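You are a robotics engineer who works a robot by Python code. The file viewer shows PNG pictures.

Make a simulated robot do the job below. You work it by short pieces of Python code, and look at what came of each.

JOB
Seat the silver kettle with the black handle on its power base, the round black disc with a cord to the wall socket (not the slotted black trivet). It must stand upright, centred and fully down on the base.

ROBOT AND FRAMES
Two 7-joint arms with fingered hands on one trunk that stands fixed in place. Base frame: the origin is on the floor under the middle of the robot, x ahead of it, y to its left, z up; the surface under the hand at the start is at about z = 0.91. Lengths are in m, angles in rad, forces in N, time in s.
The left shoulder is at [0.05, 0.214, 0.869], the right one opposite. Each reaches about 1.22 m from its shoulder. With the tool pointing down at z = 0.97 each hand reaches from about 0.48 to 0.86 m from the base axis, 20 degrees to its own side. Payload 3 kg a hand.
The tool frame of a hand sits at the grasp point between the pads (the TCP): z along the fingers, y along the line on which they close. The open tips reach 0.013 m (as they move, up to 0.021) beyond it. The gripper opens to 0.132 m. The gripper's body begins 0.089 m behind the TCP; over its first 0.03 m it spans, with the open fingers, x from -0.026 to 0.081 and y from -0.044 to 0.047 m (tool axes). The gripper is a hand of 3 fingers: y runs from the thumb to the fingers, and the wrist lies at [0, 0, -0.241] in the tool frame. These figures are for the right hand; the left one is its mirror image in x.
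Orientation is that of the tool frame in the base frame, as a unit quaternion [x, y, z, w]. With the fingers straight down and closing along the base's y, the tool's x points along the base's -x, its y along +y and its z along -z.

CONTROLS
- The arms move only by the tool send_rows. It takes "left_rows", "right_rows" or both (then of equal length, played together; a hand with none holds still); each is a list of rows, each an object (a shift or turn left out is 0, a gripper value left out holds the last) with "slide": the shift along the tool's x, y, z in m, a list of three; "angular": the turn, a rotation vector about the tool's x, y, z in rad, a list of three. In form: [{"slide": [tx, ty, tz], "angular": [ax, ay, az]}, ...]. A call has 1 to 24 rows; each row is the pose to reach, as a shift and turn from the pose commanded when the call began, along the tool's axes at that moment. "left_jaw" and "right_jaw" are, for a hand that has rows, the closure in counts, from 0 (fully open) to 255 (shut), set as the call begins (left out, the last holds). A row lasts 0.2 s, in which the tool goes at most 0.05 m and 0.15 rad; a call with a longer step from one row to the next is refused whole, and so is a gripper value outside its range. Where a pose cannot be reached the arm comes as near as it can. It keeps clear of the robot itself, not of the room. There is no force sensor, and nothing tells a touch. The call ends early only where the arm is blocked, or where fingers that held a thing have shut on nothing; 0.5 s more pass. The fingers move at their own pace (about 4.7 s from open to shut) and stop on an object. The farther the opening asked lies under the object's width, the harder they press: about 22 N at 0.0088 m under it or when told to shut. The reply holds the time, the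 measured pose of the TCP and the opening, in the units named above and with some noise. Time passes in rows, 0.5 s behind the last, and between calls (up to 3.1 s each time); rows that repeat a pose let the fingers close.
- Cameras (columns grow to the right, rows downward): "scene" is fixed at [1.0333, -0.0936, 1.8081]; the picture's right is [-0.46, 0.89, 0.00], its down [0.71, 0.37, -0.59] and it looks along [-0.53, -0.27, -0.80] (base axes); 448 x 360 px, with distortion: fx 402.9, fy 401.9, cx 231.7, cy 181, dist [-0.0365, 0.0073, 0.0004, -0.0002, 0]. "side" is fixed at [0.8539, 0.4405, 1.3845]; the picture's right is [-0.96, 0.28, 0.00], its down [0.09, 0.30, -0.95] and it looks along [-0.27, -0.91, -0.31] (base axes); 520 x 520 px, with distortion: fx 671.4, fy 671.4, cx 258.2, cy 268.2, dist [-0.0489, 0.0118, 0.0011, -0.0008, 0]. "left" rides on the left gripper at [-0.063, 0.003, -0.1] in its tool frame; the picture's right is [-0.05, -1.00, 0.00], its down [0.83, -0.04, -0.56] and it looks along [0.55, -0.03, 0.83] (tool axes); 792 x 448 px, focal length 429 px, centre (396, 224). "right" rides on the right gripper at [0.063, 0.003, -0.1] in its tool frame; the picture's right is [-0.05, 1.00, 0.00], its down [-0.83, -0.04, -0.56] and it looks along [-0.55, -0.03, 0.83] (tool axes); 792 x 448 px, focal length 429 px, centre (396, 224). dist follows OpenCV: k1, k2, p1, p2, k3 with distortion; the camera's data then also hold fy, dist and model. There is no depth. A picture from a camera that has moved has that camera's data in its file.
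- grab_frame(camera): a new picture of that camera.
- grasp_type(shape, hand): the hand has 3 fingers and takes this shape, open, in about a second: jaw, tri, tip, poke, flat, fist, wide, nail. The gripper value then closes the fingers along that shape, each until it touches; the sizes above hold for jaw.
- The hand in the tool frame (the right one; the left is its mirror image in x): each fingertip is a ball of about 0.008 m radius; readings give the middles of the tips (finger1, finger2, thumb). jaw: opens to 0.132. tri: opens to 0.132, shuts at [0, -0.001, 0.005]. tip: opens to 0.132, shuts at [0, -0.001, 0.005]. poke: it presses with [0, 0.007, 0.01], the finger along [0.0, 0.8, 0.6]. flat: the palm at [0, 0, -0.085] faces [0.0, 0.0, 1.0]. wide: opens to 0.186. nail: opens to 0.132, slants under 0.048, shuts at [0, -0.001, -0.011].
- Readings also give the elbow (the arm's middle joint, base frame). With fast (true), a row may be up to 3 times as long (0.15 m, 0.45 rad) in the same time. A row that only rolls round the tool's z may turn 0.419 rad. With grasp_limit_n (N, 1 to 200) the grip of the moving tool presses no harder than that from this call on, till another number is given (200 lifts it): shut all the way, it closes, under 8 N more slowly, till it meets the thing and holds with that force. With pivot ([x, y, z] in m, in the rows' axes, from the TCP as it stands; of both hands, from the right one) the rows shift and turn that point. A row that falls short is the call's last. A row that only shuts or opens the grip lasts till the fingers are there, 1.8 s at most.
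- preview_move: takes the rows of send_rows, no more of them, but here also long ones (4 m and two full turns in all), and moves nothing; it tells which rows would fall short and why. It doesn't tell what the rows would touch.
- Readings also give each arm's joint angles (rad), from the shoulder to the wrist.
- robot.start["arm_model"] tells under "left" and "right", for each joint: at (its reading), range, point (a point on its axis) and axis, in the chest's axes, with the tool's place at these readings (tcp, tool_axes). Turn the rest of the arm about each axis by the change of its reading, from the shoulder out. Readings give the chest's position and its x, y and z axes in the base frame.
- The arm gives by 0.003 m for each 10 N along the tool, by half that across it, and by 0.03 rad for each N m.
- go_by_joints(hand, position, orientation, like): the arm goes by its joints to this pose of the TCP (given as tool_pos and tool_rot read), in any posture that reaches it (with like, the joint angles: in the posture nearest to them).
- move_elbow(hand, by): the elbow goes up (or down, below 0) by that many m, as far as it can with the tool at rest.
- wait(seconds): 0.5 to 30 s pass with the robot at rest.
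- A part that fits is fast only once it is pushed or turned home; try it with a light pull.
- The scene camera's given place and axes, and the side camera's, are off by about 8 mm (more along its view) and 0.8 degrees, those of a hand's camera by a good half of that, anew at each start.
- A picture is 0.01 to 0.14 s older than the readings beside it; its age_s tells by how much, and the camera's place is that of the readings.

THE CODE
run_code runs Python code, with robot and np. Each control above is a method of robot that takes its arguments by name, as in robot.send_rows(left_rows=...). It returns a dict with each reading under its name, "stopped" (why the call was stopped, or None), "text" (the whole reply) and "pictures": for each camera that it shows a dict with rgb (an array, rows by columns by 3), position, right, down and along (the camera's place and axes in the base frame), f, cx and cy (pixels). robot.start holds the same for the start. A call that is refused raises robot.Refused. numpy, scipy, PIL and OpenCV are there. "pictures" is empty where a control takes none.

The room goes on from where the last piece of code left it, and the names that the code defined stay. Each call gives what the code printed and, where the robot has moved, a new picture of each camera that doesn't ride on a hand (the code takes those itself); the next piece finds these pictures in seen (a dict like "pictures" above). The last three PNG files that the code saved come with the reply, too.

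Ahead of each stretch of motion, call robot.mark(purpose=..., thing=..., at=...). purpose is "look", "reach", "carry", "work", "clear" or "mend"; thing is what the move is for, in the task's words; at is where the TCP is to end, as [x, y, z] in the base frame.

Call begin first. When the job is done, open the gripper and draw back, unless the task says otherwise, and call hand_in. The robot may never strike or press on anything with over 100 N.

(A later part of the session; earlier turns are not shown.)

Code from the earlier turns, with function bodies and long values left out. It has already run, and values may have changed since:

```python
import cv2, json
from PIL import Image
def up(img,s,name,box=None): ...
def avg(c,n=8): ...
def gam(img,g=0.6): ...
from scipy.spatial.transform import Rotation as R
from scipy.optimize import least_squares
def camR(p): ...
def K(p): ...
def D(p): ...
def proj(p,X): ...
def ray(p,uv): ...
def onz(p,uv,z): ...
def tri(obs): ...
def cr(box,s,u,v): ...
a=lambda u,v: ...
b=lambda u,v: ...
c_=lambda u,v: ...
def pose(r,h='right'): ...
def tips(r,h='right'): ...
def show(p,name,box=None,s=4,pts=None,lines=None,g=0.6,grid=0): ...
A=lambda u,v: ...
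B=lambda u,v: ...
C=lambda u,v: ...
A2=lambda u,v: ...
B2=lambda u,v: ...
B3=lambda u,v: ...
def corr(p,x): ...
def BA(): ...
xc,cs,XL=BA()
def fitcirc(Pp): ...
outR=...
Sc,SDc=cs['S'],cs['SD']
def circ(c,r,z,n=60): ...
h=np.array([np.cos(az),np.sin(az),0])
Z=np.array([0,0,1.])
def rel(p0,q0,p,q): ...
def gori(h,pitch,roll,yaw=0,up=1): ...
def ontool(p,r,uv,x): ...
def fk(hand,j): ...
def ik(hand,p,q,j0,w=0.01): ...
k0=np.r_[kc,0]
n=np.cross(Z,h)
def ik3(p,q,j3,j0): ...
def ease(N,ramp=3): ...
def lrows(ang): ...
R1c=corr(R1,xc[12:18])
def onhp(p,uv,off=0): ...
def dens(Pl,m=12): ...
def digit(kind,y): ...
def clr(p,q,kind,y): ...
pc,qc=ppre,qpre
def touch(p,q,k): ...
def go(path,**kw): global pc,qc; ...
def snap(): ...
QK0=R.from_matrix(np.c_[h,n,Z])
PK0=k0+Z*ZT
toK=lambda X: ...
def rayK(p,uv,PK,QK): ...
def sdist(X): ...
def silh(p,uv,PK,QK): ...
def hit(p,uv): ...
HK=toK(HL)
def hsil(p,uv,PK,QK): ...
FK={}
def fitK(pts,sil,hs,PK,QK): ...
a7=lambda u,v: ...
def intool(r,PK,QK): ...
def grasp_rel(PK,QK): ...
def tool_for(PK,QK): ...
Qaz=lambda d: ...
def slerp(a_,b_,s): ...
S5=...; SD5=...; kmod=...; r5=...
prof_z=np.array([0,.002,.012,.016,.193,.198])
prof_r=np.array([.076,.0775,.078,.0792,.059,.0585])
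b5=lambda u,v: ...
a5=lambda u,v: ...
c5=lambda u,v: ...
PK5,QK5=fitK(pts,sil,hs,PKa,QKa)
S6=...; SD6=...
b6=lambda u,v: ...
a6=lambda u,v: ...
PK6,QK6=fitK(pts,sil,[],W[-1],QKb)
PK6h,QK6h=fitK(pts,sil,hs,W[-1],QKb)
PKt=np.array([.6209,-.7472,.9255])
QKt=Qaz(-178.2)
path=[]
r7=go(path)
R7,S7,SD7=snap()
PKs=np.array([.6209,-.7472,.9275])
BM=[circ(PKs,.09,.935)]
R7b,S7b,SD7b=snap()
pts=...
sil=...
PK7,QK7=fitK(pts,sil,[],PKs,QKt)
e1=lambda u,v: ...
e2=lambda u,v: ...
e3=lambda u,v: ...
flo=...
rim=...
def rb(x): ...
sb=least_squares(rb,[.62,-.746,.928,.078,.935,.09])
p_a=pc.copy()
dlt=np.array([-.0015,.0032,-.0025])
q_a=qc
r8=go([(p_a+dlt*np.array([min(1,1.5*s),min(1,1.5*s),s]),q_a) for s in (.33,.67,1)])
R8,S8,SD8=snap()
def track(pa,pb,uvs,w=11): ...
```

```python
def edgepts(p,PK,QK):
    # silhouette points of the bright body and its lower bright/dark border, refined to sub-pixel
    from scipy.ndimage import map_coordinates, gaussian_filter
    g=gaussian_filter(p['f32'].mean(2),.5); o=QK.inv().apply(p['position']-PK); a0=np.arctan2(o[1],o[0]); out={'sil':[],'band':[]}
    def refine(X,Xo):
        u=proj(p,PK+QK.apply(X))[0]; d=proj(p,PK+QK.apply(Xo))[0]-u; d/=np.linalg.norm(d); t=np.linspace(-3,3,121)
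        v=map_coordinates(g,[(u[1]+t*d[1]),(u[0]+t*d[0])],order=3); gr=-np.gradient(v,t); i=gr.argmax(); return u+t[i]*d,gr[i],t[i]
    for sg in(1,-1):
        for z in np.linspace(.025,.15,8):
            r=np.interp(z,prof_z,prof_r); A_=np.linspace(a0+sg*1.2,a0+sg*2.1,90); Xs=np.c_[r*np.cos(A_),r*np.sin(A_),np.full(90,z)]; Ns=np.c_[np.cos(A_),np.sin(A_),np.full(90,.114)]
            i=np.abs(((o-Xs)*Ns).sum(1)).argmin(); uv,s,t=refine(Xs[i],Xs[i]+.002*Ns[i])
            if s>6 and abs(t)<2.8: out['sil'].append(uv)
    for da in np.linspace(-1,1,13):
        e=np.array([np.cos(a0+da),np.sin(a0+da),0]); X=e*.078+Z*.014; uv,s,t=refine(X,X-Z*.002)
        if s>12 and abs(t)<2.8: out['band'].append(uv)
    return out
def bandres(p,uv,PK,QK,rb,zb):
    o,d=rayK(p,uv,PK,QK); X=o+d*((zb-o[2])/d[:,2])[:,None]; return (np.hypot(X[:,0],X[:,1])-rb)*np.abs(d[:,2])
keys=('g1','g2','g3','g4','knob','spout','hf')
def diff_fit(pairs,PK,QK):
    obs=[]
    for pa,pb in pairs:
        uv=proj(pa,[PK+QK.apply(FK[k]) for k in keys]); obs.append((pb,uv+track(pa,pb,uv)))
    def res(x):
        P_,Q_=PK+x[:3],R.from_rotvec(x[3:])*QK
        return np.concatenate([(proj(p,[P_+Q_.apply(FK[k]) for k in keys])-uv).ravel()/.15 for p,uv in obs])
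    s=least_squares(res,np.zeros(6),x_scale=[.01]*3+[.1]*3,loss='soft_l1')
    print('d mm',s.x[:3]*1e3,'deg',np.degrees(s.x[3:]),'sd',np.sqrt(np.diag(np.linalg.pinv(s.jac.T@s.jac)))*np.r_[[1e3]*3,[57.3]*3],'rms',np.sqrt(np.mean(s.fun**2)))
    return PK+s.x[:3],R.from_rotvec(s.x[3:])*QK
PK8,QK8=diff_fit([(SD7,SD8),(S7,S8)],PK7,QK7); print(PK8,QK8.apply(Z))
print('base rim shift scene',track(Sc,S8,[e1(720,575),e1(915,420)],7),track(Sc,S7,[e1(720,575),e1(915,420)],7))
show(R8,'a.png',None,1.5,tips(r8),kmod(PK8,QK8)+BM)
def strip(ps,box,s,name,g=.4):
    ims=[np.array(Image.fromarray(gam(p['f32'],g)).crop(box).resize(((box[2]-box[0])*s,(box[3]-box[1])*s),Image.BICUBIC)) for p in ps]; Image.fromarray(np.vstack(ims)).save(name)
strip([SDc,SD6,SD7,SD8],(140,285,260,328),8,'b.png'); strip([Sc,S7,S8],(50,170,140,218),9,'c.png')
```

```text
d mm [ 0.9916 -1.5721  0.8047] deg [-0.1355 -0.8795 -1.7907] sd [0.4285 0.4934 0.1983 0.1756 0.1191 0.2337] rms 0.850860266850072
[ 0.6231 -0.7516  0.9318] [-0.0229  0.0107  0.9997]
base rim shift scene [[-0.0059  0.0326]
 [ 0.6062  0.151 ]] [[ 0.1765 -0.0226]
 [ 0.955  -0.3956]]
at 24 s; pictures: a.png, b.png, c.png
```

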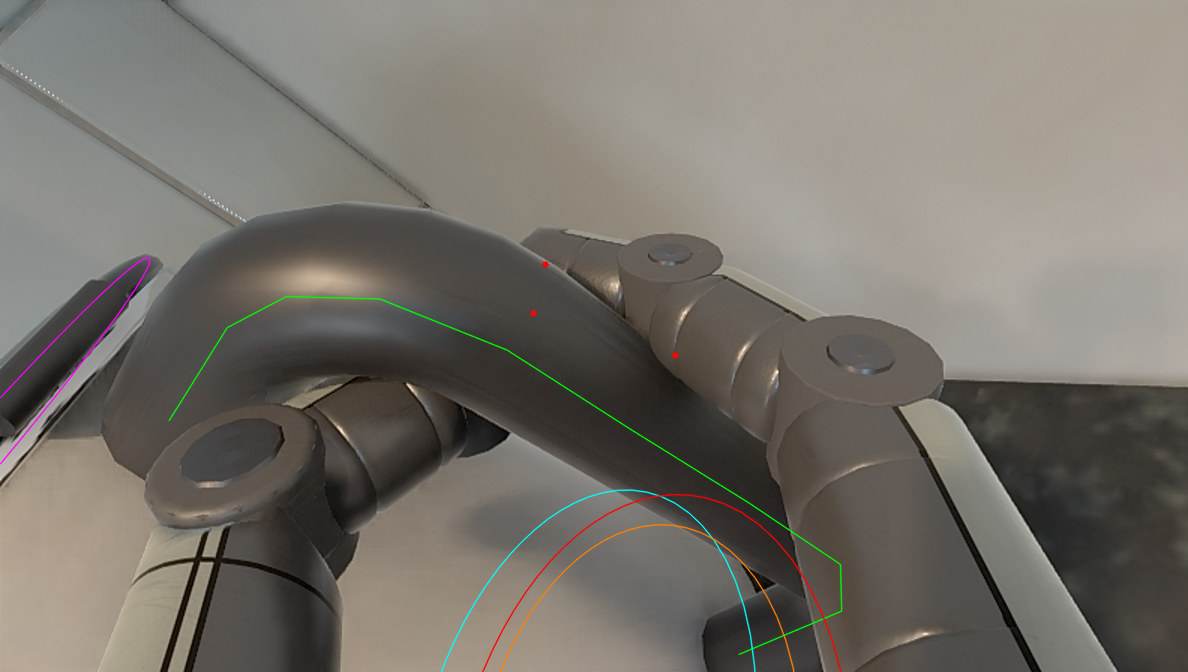

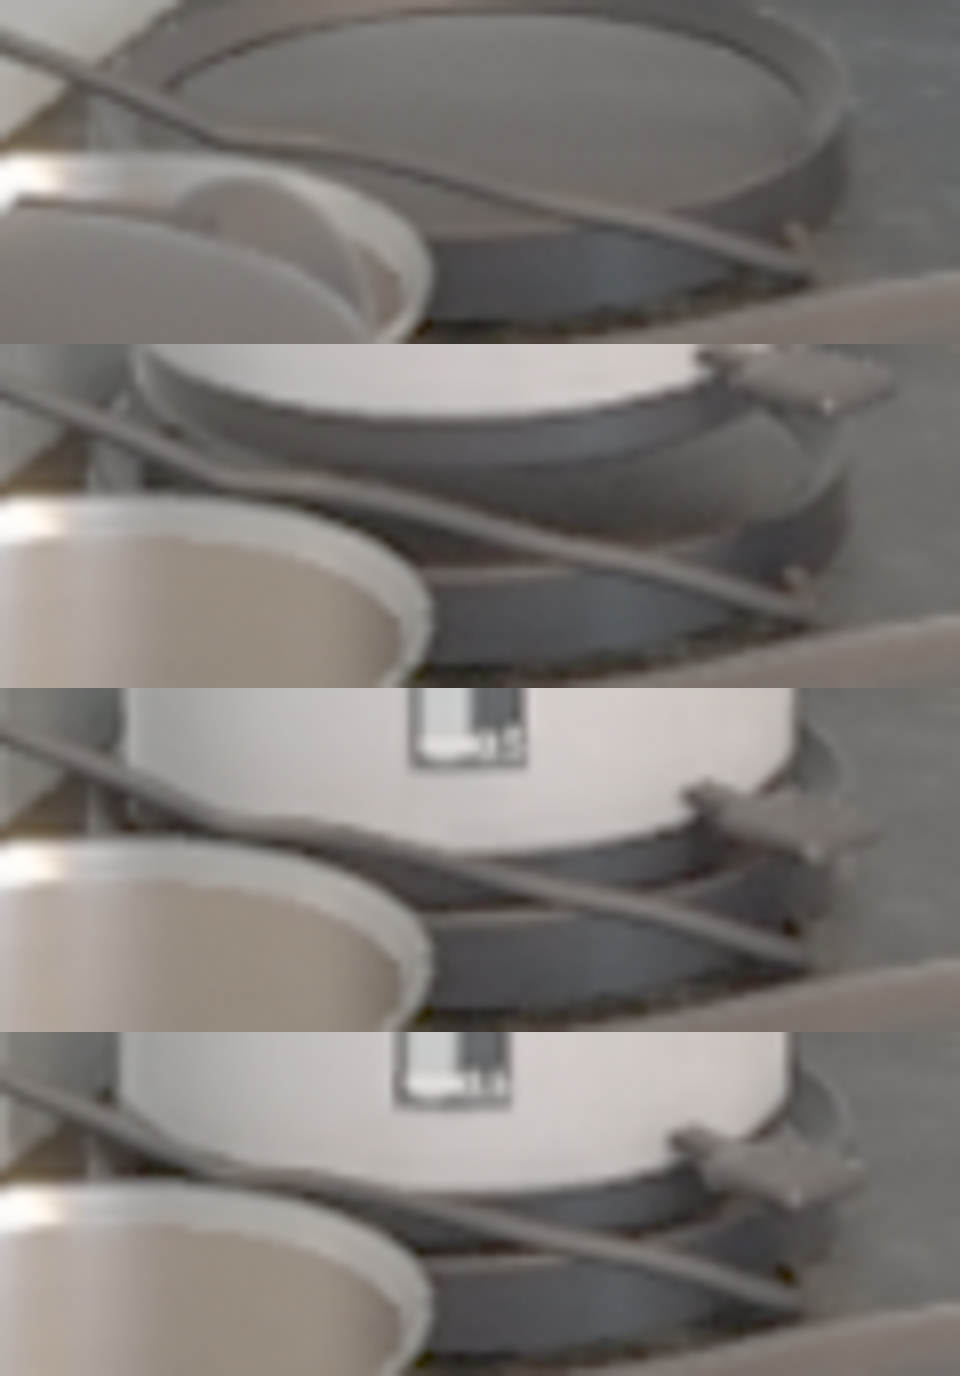

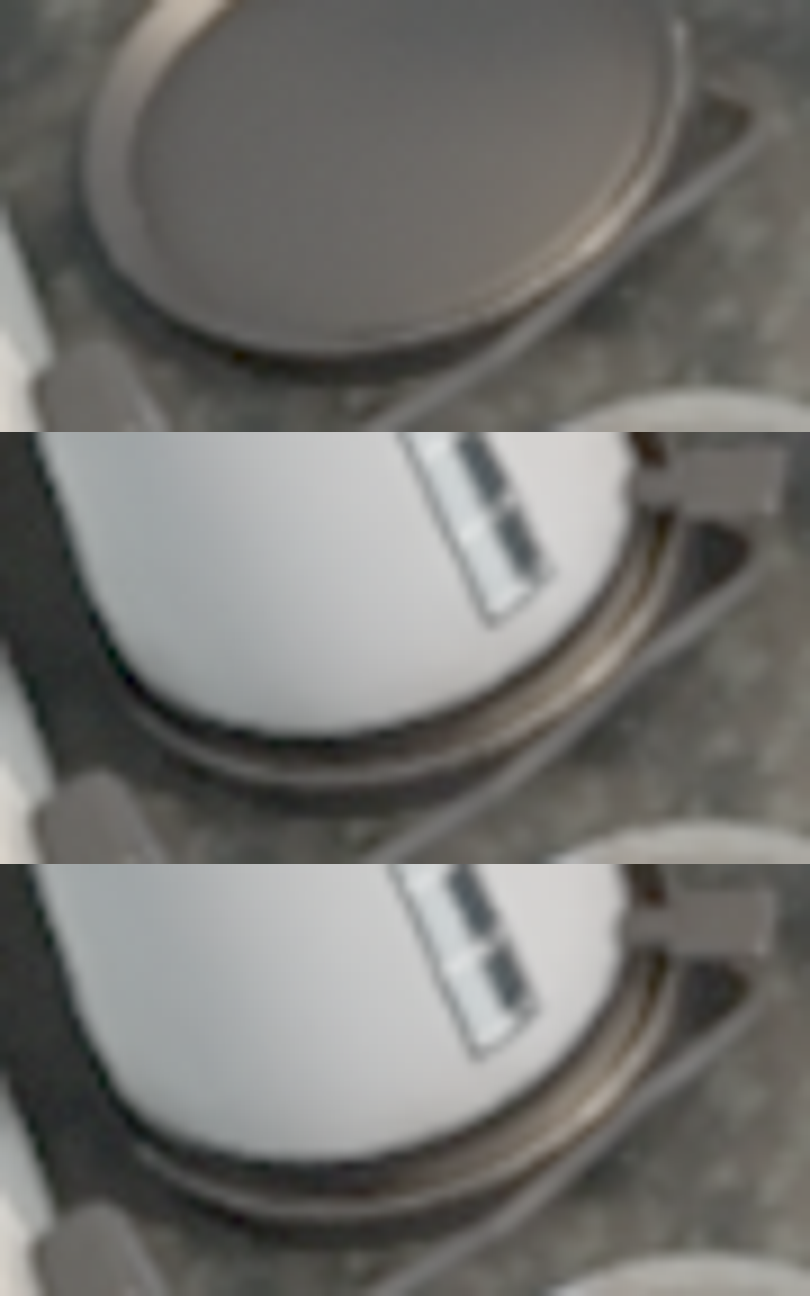

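```python
from scipy.ndimage import map_coordinates, gaussian_filter
def ortho(p,c,half,z,st_=.001):
    g=p['f32'].mean(2); xs=np.arange(-half,half,st_); X,Y=np.meshgrid(c[0]+xs,c[1]+xs)
    uv=proj(p,np.c_[X.ravel(),Y.ravel(),np.full(X.size,z)]); im=map_coordinates(g,[uv[:,1],uv[:,0]],order=1).reshape(X.shape)
    return gaussian_filter(im,2)-gaussian_filter(im,9)
def sweep(pa,pb,c,half=.035):
    A_=ortho(pa,c,half,.912).astype(np.float32); B_=ortho(pb,c,half+.012,.912).astype(np.float32)
    m=cv2.matchTemplate(B_,A_,cv2.TM_CCOEFF_NORMED); j,i=np.unravel_index(m.argmax(),m.shape)
    def sub(v,k): return k if k in(0,len(v)-1) else k+.5*(v[k-1]-v[k+1])/(v[k-1]-2*v[k]+v[k+1])
    d=(np.array([sub(m[j],i),sub(m[:,i],j)])-12)*.001
    X,e=tri([(pa,proj(pa,[c[0],c[1],.912])[0]),(pb,proj(pb,[c[0]+d[0],c[1]+d[1],.912])[0])]); return round(float(m.max()),2),(d*1e3).round(1),X,e
for c in [(.80,-.20),(.85,-.22),(.75,-.2),(.78,-.27),(.65,-.27),(.60,-.36),(.47,-.62)]: print('S-SD',c,sweep(S8 if c[1]>-.5 else Sc,SD8 if c[1]>-.5 else SDc,c))
for c in [(.48,-.66),(.47,-.75),(.55,-.57)]: print('R0-S',c,sweep(cs['R0'],Sc,c)); print('R0-SD',c,sweep(cs['R0'],SDc,c))
for c in [(.70,-.41)]: print('R1-S',c,sweep(R1c,Sc,c,.025))
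e5={'SD':edgepts(SD5,PK5,QK5),'S':edgepts(S5,PK5,QK5)}
s=least_squares(lambda x:bandres(SD5,e5['SD']['band']+[b5(112,858),b5(702,830)],PK5,QK5,*x)*1e3,[.078,.014]); print('white border r,z',s.x,s.fun.round(1))
show(SD5,'a.png',(75,370,255,450),8,None,[PK5+QK5.apply(circ([0,0],.076,0))],g=.4)
show(R1c,'b.png',(300,230,480,448),5,None,[PK0+QK0.apply(circ([0,0],.076,0))],g=.4)
```

```text
S-SD (0.8, -0.2) (0.79, array([-1.2,  0.5]), array([ 0.7993, -0.2002,  0.9114]), [array([ 0.1, -0.2]), array([-0.4,  0.2])])
S-SD (0.85, -0.22) (0.26, array([-4. , -1.1]), array([ 0.8479, -0.2204,  0.9119]), [array([ 0.3, -1. ]), array([-1.7,  0.8])])
S-SD (0.75, -0.2) (0.82, array([-1.3,  0.4]), array([ 0.7492, -0.2001,  0.9114]), [array([ 0.1, -0.3]), array([-0.5,  0.2])])
S-SD (0.78, -0.27) (0.93, array([-1.1,  0.7]), array([ 0.7793, -0.2702,  0.9112]), [array([ 0.1, -0.2]), array([-0.4,  0.2])])
S-SD (0.65, -0.27) (0.36, array([-0.4, -1. ]), array([ 0.6501, -0.2699,  0.9127]), [array([ 0. , -0.1]), array([-0.1,  0.1])])
S-SD (0.6, -0.36) (0.93, array([-1. ,  0.6]), array([ 0.5991, -0.3603,  0.9113]), [array([ 0.1, -0.2]), array([-0.3,  0.2])])
S-SD (0.47, -0.62) (0.53, array([  0.6, -12. ]), array([ 0.4758, -0.6154,  0.9197]), [array([-0.1,  0.3]), array([ 0.4, -0.2])])
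R0-S (0.48, -0.66) (0.9, array([-0.3, -1. ]), array([ 0.48  , -0.6604,  0.9122]), [array([-0.3,  0.3]), array([0.1, 0.1])])
R0-SD (0.48, -0.66) (0.12, array([ -7.6, -12. ]), array([ 0.4779, -0.6561,  0.9187]), [array([0., 0.]), array([0., 0.])])
R0-S (0.47, -0.75) (0.79, array([-1. , -1.7]), array([ 0.4698, -0.7502,  0.9128]), [array([-0.6,  0.4]), array([0.2, 0.2])])
R0-SD (0.47, -0.75) (0.7, array([-0.6, -1.7]), array([ 0.4699, -0.7496,  0.9127]), [array([-0. ,  0.2]), array([0.1, 0.1])])
R0-S (0.55, -0.57) (0.93, array([-0.1, -1.3]), array([ 0.5501, -0.5705,  0.9123]), [array([-0.4,  0.4]), array([0.2, 0.1])])
R0-SD (0.55, -0.57) (0.31, array([-0.1, -3.4]), array([ 0.5503, -0.5701,  0.913 ]), [array([-0. ,  0.7]), array([0.4, 0.3])])
R1-S (0.7, -0.41) (0.35, array([ 4.5, -1.2]), array([ 0.7026, -0.4131,  0.908 ]), [array([-0.8,  0.6]), array([-0.1, -0.2])])
white border r,z [0.0808 0.0176] [-0.2 -0.1  0.1  0.   0.3  0.2  0.1 -0.2  0.1 -0.1 -0.1 -0.3 -0.3  0.4
  0.3]
at 24 s; pictures: a.png, b.png
```

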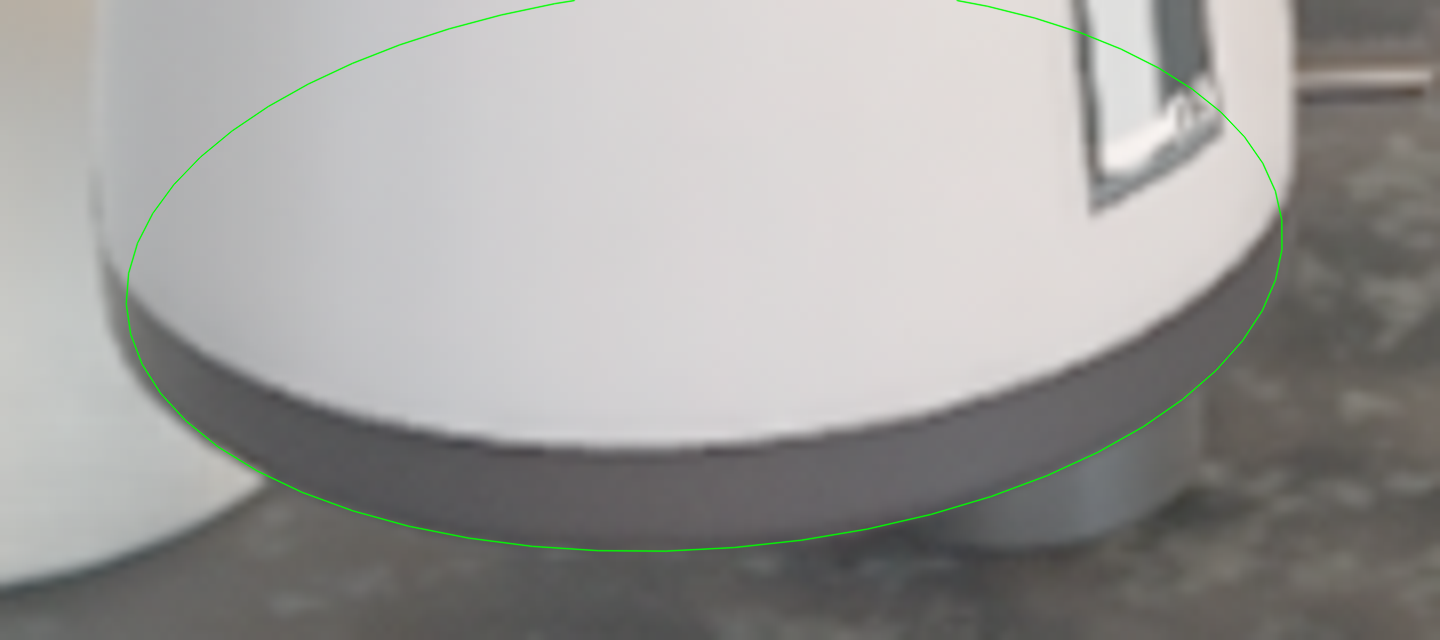

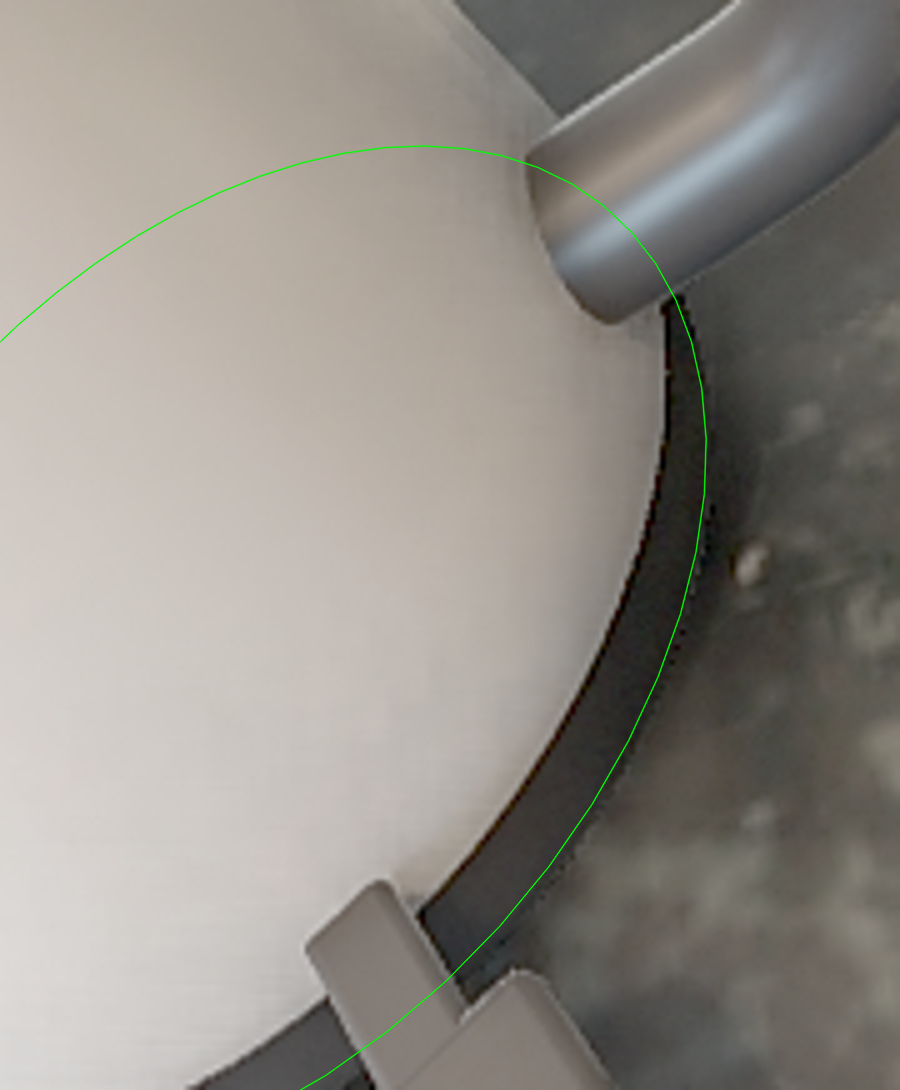

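```python
E={5:(edgepts(SD5,PK5,QK5),edgepts(S5,PK5,QK5)),6:(edgepts(SD6,PK6,QK6),edgepts(S6,PK6,QK6)),7:(edgepts(SD7,PK7,QK7),edgepts(S7,PK7,QK7)),8:(edgepts(SD8,PK8,QK8),edgepts(S8,PK8,QK8))}
for i,(P_,Q_) in {5:(PK5,QK5),6:(PK6,QK6),7:(PK7,QK7),8:(PK8,QK8)}.items():
    for nm,p,e in(('side',SDc,E[i][0]),('scene',Sc,E[i][1])):
        print(i,nm,'sil',(silh(p,e['sil'],P_,Q_)*1e3).round(1),'band',(bandres(p,e['band'],P_,Q_,.0805,.0174)*1e3).round(1))
# radial brightness profiles of the base in each camera
def polar(p,c,z,rs,As):
    X=np.array([[c[0]+r*np.cos(t),c[1]+r*np.sin(t),z] for r in rs for t in As]); uv=proj(p,X)
    return map_coordinates(p['f32'].mean(2),[uv[:,1],uv[:,0]],order=3).reshape(len(rs),len(As))
rs=np.arange(.065,.105,.00025); As=np.radians(np.arange(-180,180,.3)); ims=[]
for p,z in((cs['R0'],.9344),(Sc,.9344),(S8,.9344),(SDc,.9344),(cs['R0'],.9271),(Sc,.9271),(SDc,.9271)):
    im=polar(p,sb.x[:2],z,rs,As); im=np.clip((np.log(np.maximum(im,1)+3)-2.3)/2*255,0,255).astype(np.uint8); im=np.dstack([im]*3)
    im[int(((.0897 if z>.93 else .0788)-.065)/.00025),::6]=(255,0,0); im[0]=(255,255,0); im[:8,::300]=(0,255,0); ims.append(im)
Image.fromarray(np.vstack(ims)).save('a.png')
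```

```text
5 side sil [-1.1 -0.4 -0.2 -0.2 -0.1 -0.1  0.1 -0.   0.8  2.5  0.6  0.7  2.6] band [-0.2 -0.1  0.1  0.   0.3  0.2  0.1 -0.2  0.1 -0.1 -0.1 -0.2 -0.3]
5 scene sil [-0.6 -0.5 -0.1 -0.3 -0.4 -0.1 -0.3 -0.6  1.3  1.3  1.3  1.6] band [-0.3 -0.1  0.8  0.4  0.6  0.4  0.2  0.1 -0.1 -0.2 -0.9 -1.1 -1.3]
6 side sil [-0.9 -0.4 -0.4 -0.3 -0.3  0.1 -0.4 -0.2  0.4  1.2  1.2  1.8  2.6  2.6] band [ 0.4  0.6  0.4  1.1  0.7  1.1  1.2  0.9  1.   0.7  0.8 -0.4]
6 scene sil [-0.   0.3  0.3  0.4  0.4  0.1 -0.   1.5  1.1  1.8  1.3  1.3  0.9  1.1] band [-0.7  0.3  0.5  0.5 -0.  -0.2 -0.2 -0.2 -0.2 -0.2 -0.6 -0.4 -1.1]
7 side sil [-0.5 -0.4 -0.6 -0.3 -0.3 -0.1  0.2 -0.2  0.7  1.9  1.5  1.8  2.5  2.4
  3.4] band [-1.2 -1.2 -1.6 -1.3  0.7  1.2  1.1  0.9  1.1  0.3]
7 scene sil [-0.3 -0.3  0.   0.3 -0.4  0.1 -0.  -0.2  1.6  1.7  1.3  1.9  1.5  1.5
  1. ] band [ 0.7  0.3  0.6  0.3 -0.1 -0.4 -0.1  0.3 -0.3 -0.4 -0.5 -0.3 -1.1]
8 side sil [-1.1 -1.  -1.  -0.4 -0.3 -0.4 -0.3 -0.4  1.2  1.3  1.4  1.7  2.6  2.8
  4.4] band [ 0.4  0.4  0.2 -0.6 -0.5  0.8  1.2  1.4  1.2  1.2  0.8  0.4]
8 scene sil [-0.1 -0.3  0.1  0.  -0.3  0.1 -0.1 -0.1  1.7  1.5  1.7  2.   1.5  1.4
  1.1] band [ 0.3 -0.4 -0.3 -0.2 -0.2 -0.6 -0.6 -0.5 -0.5 -0.3 -0.9 -0.5 -1. ]
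at 24 s; pictures: a.png
```

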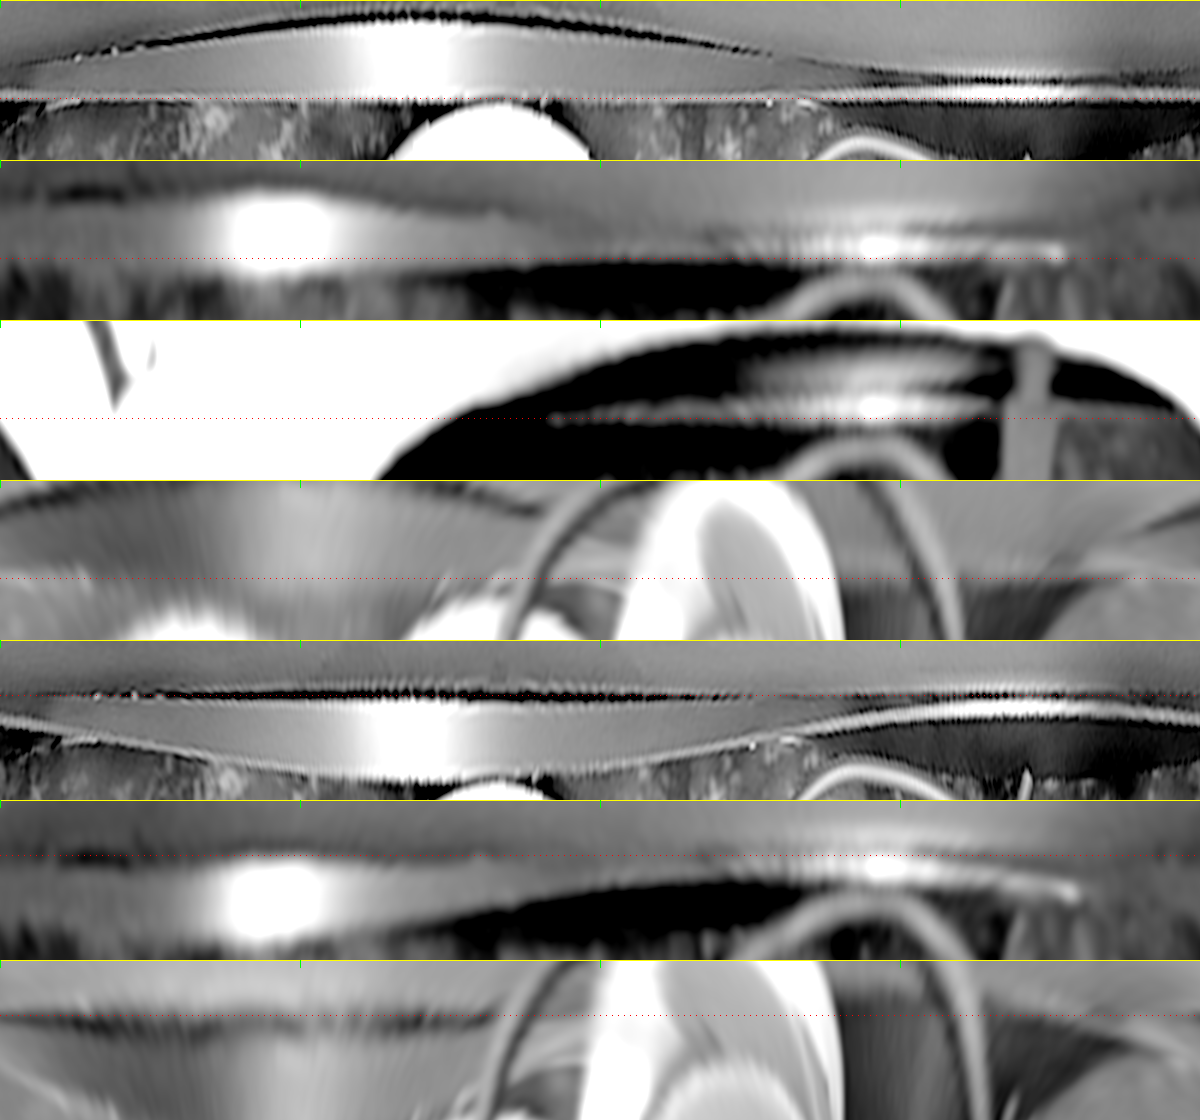

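```python
p_a=pc.copy(); dlt=np.array([.001,.0015,.0095])
robot.mark(purpose='mend',thing='silver kettle, centring it on its power base',at=(pc+dlt).tolist())
r9=go([(p_a+dlt*np.array([s**3,s**3,s]),q_a) for s in (.35,.75,1)])
R9,S9,SD9=snap()
PK9,QK9=diff_fit([(SD7,SD9),(S7,S9)],PK7,QK7); print(PK9,QK9.apply(Z),QK9.as_euler('zyx',degrees=True))
PK9b,QK9b=diff_fit([(SD8,SD9),(S8,S9)],PK8,QK8); print(PK9b,QK9b.apply(Z))
def edges(SD_,S_,P_,Q_):
    for nm,p in(('side',SD_),('scene',S_)):
        e=edgepts(p,P_,Q_); print(nm,'sil',(silh(p,e['sil'],P_,Q_)*1e3).round(1),'band',(bandres(p,e['band'],P_,Q_,.0805,.0174)*1e3).round(1))
edges(SD9,S9,PK9,QK9)
show(R9,'a.png',None,1.5,tips(r9),kmod(PK9,QK9)+BM)
strip([SD7,SD8,SD9],(140,285,260,328),8,'b.png'); strip([S7,S8,S9],(50,170,140,218),9,'c.png')
```

```text
stopped None t 25.3 pos [ 0.5054 -0.7712  1.065 ] err mm [-1.5441  0.0364 -1.6732] rot err deg (base) [0.0688 0.2599 0.1287] 
open 0.0095 [[0.0119, -0.0063, -0.0001], [-0.0121, 0.0185, 0.0031], [0.0006, -0.0101, 0.0023]] [0.723, 0.171, -0.41, 0.52, -1.785, 0.248, -0.983] [0.3994, -0.3088, 1.2475]
d mm [-1.061   4.9002  1.3034] deg [ 0.1558  0.5837 -0.0422] sd [0.5144 0.5091 0.2127 0.1765 0.1381 0.267 ] rms 1.154047784291276
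[ 0.6211 -0.7451  0.9323] [0.0024 0.0051 1.    ] [-178.9389    0.1369   -0.295 ]
d mm [-2.2078  6.6392  0.5625] deg [0.3115 1.4834 1.6446] sd [0.4521 0.5183 0.2082 0.176  0.1299 0.2351] rms 1.5732181807931591
[ 0.6209 -0.7449  0.9324] [0.0028 0.005  1.    ]
side sil [-0.7 -0.2 -0.3 -0.5 -0.2  0.1 -0.5 -0.4  0.2  1.3  1.2  1.9  1.7  2.6] band [ 0.4  1.  -0.7 -1.2 -1.   0.5  0.7  1.1  1.2  1.1  1.2  0.2]
scene sil [-0.4  0.1 -0.   0.1 -0.   0.4  0.2  0.   1.5  1.6  1.5  1.4  1.7  1.6
  1.1] band [ 0.2 -0.3 -0.1 -0.1  0.3  0.1 -0.1 -0.  -0.5 -0.5 -0.6 -0.9 -0.3]
at 25 s; pictures: scene, side, a.png, b.png, c.png
```

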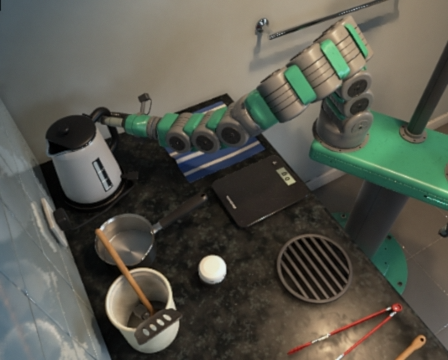

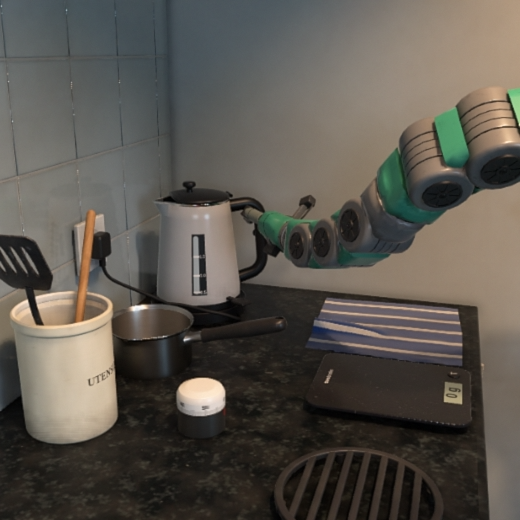

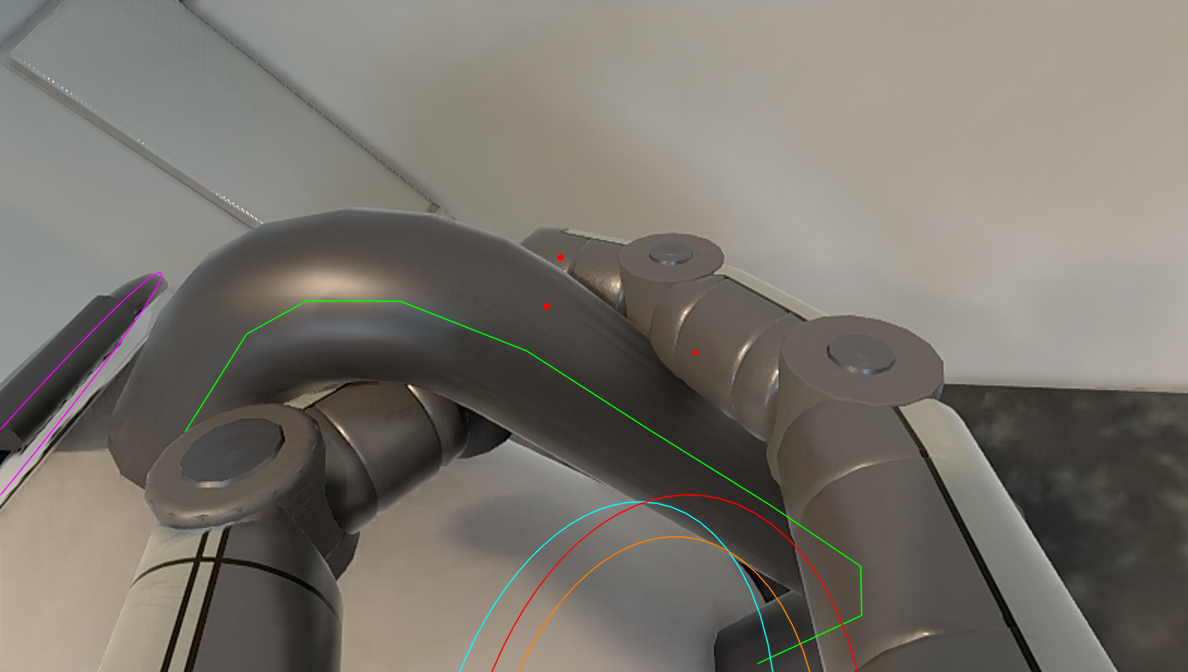

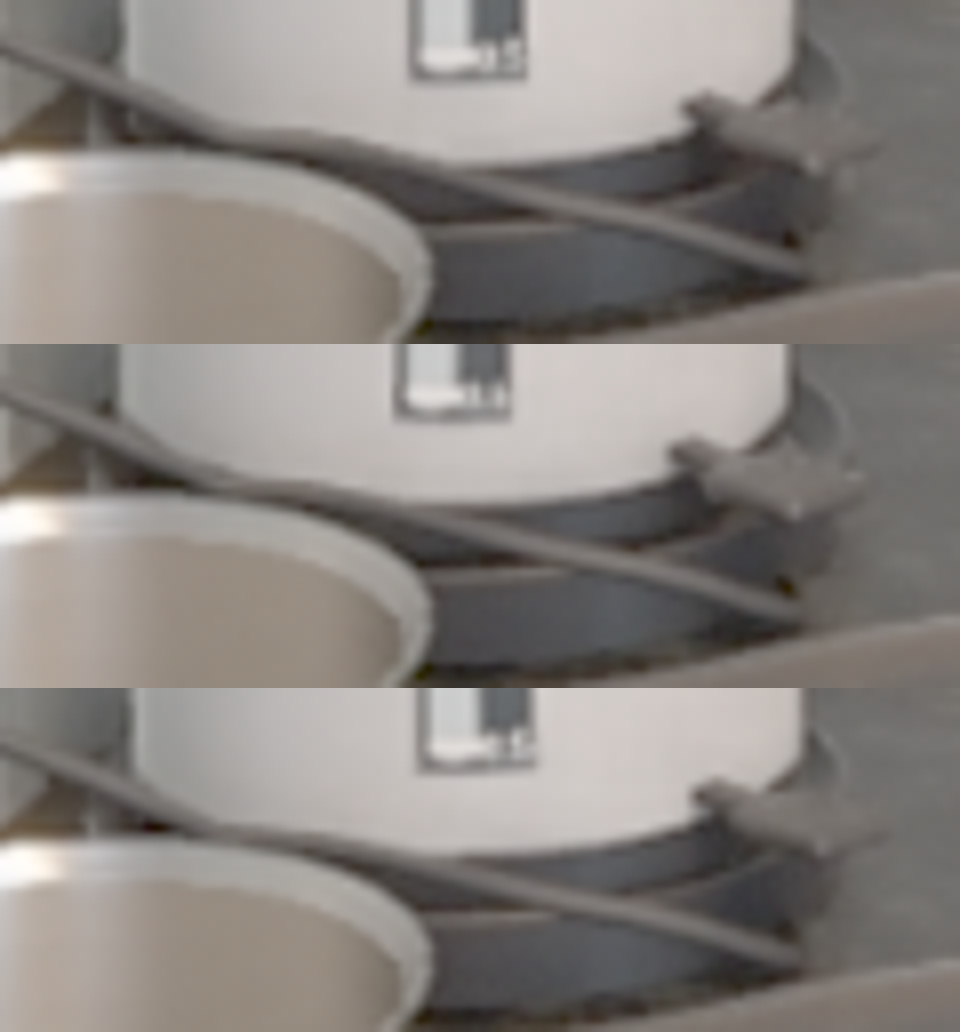

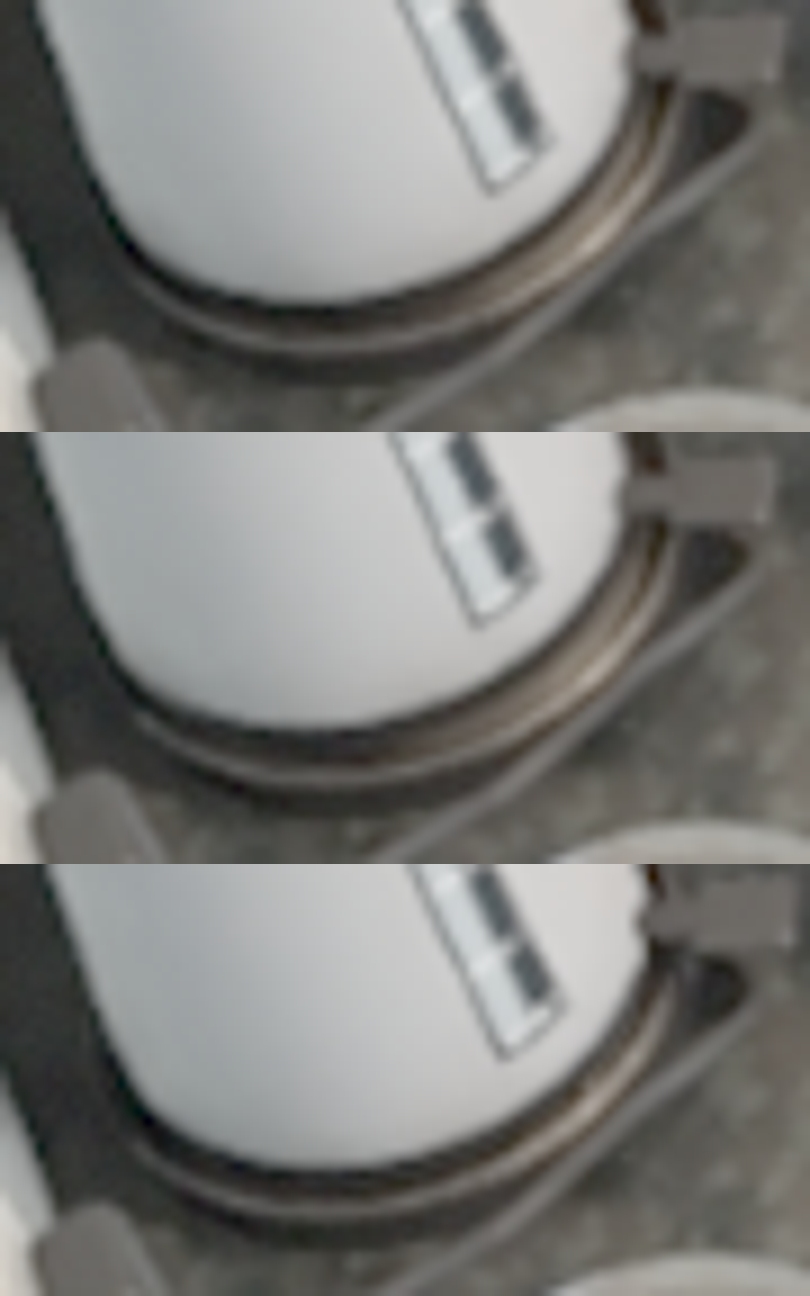

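```python
p_a=pc.copy(); dlt=np.array([-.0004,0,-.003])
robot.mark(purpose='carry',thing='silver kettle onto its power base',at=(pc+dlt).tolist())
r10=go([(p_a+dlt*s,q_a) for s in (.6,1)])
R10,S10,SD10=snap()
PK10,QK10=diff_fit([(SD9,SD10),(S9,S10)],PK9,QK9); print(PK10,QK10.apply(Z),QK10.as_euler('zyx',degrees=True))
# kettle pose in the arm's own frame: keep the bar where it was fitted in the hand
p10,q10=pose(r10); QKe=Qaz(QK10.as_euler('zyx',degrees=True)[0])
barT=intool(r5,PK5,QK5)[4]; PKe=p10+q10.apply(barT)-QKe.apply(HK[80]); print('by hand',PKe)
Rb=QKe*QK0.inv()
to0=lambda p,q:(PK0+Rb.inv().apply(p-PKe),Rb.inv()*q); from0=lambda p,q:(PKe+Rb.apply(p-PK0),Rb*q)
ps,qs=to0(p10,q10); print('r,n,z',(ps-k0)@h,(ps-k0)@n,ps[2],np.degrees((gori(h,0,0).inv()*qs).as_euler('XYZ')))
pe=k0+h*.122+n*.008+Z*1.039; qe=gori(h,3,27)
for i,s in enumerate([0,.03,.1,.2,.32,.45,.58,.71,.83,.93,1]):
    t=i*.2; ys=[min(.0345,y+.014*t) for y in(.009,.0185,-.006)]
    sv=h*s*((pe-ps)@h)+n*s**2*((pe-ps)@n)+Z*s*(pe-ps)[2]
    print(s,[clr(ps+sv,slerp(qs,qe,s),k,y)[:3] for k,y in zip('tlu',ys)])
```

```text
stopped None t 26.0 pos [ 0.5065 -0.7714  1.062 ] err mm [-0.0441 -0.1636 -1.6732] rot err deg (base) [-0.0784  0.2448  0.1948] 
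open 0.0095 [[0.0119, -0.0063, -0.0001], [-0.0121, 0.0185, 0.0031], [0.0006, -0.0101, 0.0023]] [0.723, 0.175, -0.412, 0.52, -1.787, 0.25, -0.976] [0.4041, -0.3072, 1.2443]
d mm [-0.4702  0.5196 -1.441 ] deg [-0.1212  0.1227  0.0316] sd [0.4685 0.5606 0.211  0.1926 0.1292 0.2384] rms 1.212376551329749
[ 0.6206 -0.7446  0.9309] [0.0045 0.0073 1.    ] [-178.9066    0.2594   -0.4163]
by hand [ 0.6208 -0.7467  0.9289]
r,n,z 0.11474536274477128 0.0225373113919453 1.0451136748209722 [ 9.1956 -3.6458 41.6762]
0 [array([-1.9,  0.2, 17.4]), array([-5.9, 50.1, 44.9]), array([-0.7, 22.3, 46.7])]
0.03 [array([-1. ,  0.1, 16.5]), array([-4.2, 52.6, 47.1]), array([ 0.7, 24.6, 48.7])]
0.1 [array([ 0. ,  0.4, 15.3]), array([-2.4, 55.4, 49.9]), array([ 2.1, 27.1, 50.9])]
0.2 [array([ 1.3,  1.3, 13.8]), array([-0.3, 58.2, 53.1]), array([ 3.2, 29.5, 53.2])]
0.32 [array([ 2.7,  2.5, 12.3]), array([ 2. , 61.1, 56.6]), array([ 4.1, 31.9, 55.7])]
0.45 [array([ 4.1,  3.9, 10.8]), array([ 4.3, 63.9, 60.3]), array([ 4.8, 34.2, 58.2])]
0.58 [array([5.6, 5.4, 9.5]), array([ 6.1, 65.9, 63.4]), array([ 5.5, 36.3, 60.8])]
0.71 [array([7. , 7.2, 8.6]), array([ 6.6, 66.2, 64.9]), array([ 6.1, 38.4, 63.4])]
0.83 [array([8.5, 8.9, 7.9]), array([ 6.9, 66.4, 66.3]), array([ 6.8, 40.6, 66.1])]
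0.93 [array([ 9.9, 10.1,  7.3]), array([ 7.1, 66.7, 67.5]), array([ 7.8, 43. , 68.8])]
1 [array([ 9.9, 11.5,  7.4]), array([ 7.2, 66.9, 68.4]), array([ 9.3, 45.4, 71.4])]
at 26 s; pictures: scene, side
```

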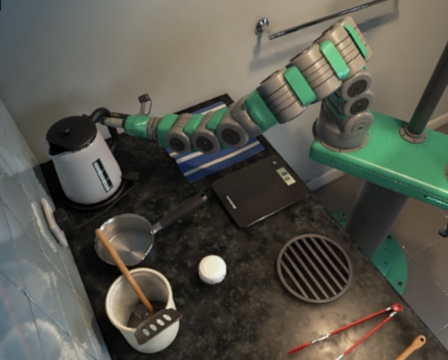

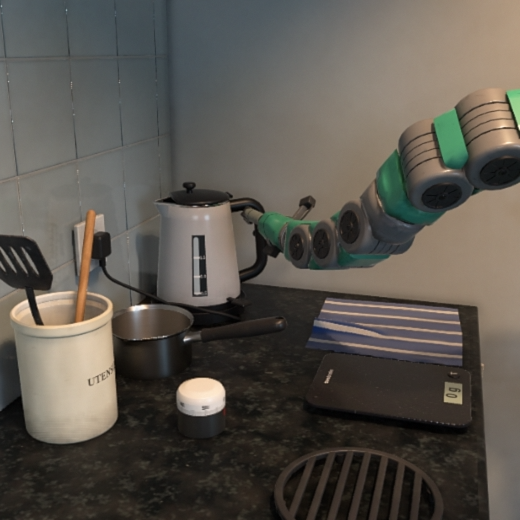

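```python
pe=k0+h*.1205+n*.012+Z*1.039; qe=qs*R.from_rotvec([0,0,np.radians(-14)])
off=pc-p10; qoff=qc*q10.inv(); path=[]
for i,(s,sz) in enumerate(zip([.03,.1,.2,.32,.45,.58,.71,.83,.93,1],[.15,.32,.48,.62,.74,.84,.92,.97,1,1])):
    t=(i+1)*.2; ys=[min(.0345,y+.014*t) for y in(.009,.0185,-.006)]
    p=ps+h*s*((pe-ps)@h)+n*s**2*((pe-ps)@n)+Z*sz*(pe-ps)[2]; q=slerp(qs,qe,s)
    print(s,[clr(p,q,k,y)[:3] for k,y in zip('tlu',ys)]); a_,b_=from0(p,q); path.append((a_+off,qoff*b_))
for dn in(.005,.01,.02,.03): print('out',[clr(pe-n*dn,qe,k,.0345)[:3] for k in 'tlu'])
robot.mark(purpose='clear',thing='black handle of the silver kettle',at=path[-1][0].tolist())
r11=go(path,right_jaw=152)
R11,S11,SD11=snap()
PK11,QK11=diff_fit([(SD10,SD11),(S10,S11)],PK10,QK10); print(PK11,QK11.apply(Z),QK11.as_euler('zyx',degrees=True))
PK11b,QK11b=diff_fit([(SD7,SD11),(S7,S11)],PK7,QK7); print(PK11b,QK11b.apply(Z))
show(R11,'a.png',None,1.5,tips(r11),kmod(PKe,QKe)+BM)
strip([SD7,SD10,SD11],(140,285,260,328),8,'b.png'); strip([S7,S10,S11],(50,170,140,218),9,'c.png')
```

```text
0.03 [array([-0.9,  0.7, 16.7]), array([-4.2, 53.3, 47. ]), array([ 0.7, 25.1, 48.5])]
0.1 [array([ 0.2,  1.7, 15.9]), array([-2.2, 56.6, 49.5]), array([ 2.2, 28. , 50.5])]
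0.2 [array([ 1.4,  2.9, 15.1]), array([ 0.1, 59.8, 52.5]), array([ 3.6, 30.8, 52.6])]
0.32 [array([ 2.7,  4.3, 14.5]), array([ 2.6, 62.8, 55.8]), array([ 4.8, 33.4, 54.9])]
0.45 [array([ 4. ,  5.8, 14. ]), array([ 5.1, 65.6, 59.2]), array([ 5.9, 35.8, 57.2])]
0.58 [array([ 5.4,  7.3, 13.7]), array([ 7.2, 67.6, 62.1]), array([ 7. , 37.9, 59.6])]
0.71 [array([ 6.8,  8.8, 13.4]), array([ 7.9, 67.7, 63.5]), array([ 7.9, 40. , 62.1])]
0.83 [array([ 8.4, 10. , 13.1]), array([ 8.3, 67.6, 64.8]), array([ 8.8, 41.9, 64.6])]
0.93 [array([10. , 10.6, 12.5]), array([ 8.6, 67.4, 65.8]), array([ 9.9, 43.9, 67.2])]
1 [array([10.1, 11.4, 12.7]), array([ 8.6, 67.1, 66.5]), array([11.3, 45.9, 69.7])]
out [array([ 9.9, 12.4, 13.9]), array([ 6. , 66.2, 65.9]), array([18.4, 56.3, 79.5])]
out [array([ 9.6, 13.3, 14.5]), array([ 3.8, 65.6, 65.5]), array([16.5, 55.4, 79. ])]
out [array([10.9, 15.1, 15.5]), array([ 2.4, 65.2, 65.2]), array([14.7, 54.6, 78.5])]
out [array([15.2, 18.8, 16.9]), array([ 5.2, 66. , 65.6]), array([15.7, 55. , 78.7])]
stopped None t 28.9 pos [ 0.4993 -0.7612  1.0558] err mm [-1.2894 -0.3891 -1.7595] rot err deg (base) [-0.0756  0.2434 -0.1535] 
open 0.0536 [[0.0115, 0.034, 0.0044], [-0.0125, 0.0349, 0.0051], [0.0001, -0.0358, 0.0043]] [0.698, 0.173, -0.431, 0.531, -1.763, 0.248, -1.178] [0.4053, -0.2962, 1.235]
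d mm [ 0.047  -2.1155 -0.843 ] deg [-0.0437 -0.0558 -0.607 ] sd [0.515  0.497  0.1949 0.1745 0.1367 0.2745] rms 1.0213187635759586
[ 0.6207 -0.7467  0.93  ] [0.0036 0.008  1.    ] [-179.514     0.2082   -0.4575]
d mm [-1.4942  3.0834 -0.9286] deg [-0.0959  0.6503 -0.5851] sd [0.4561 0.4685 0.2174 0.174  0.1237 0.2314] rms 0.9095496142181052
[ 0.6207 -0.7469  0.9301] [0.0036 0.0096 0.9999]
at 29 s; pictures: scene, side, a.png, b.png, c.png
```

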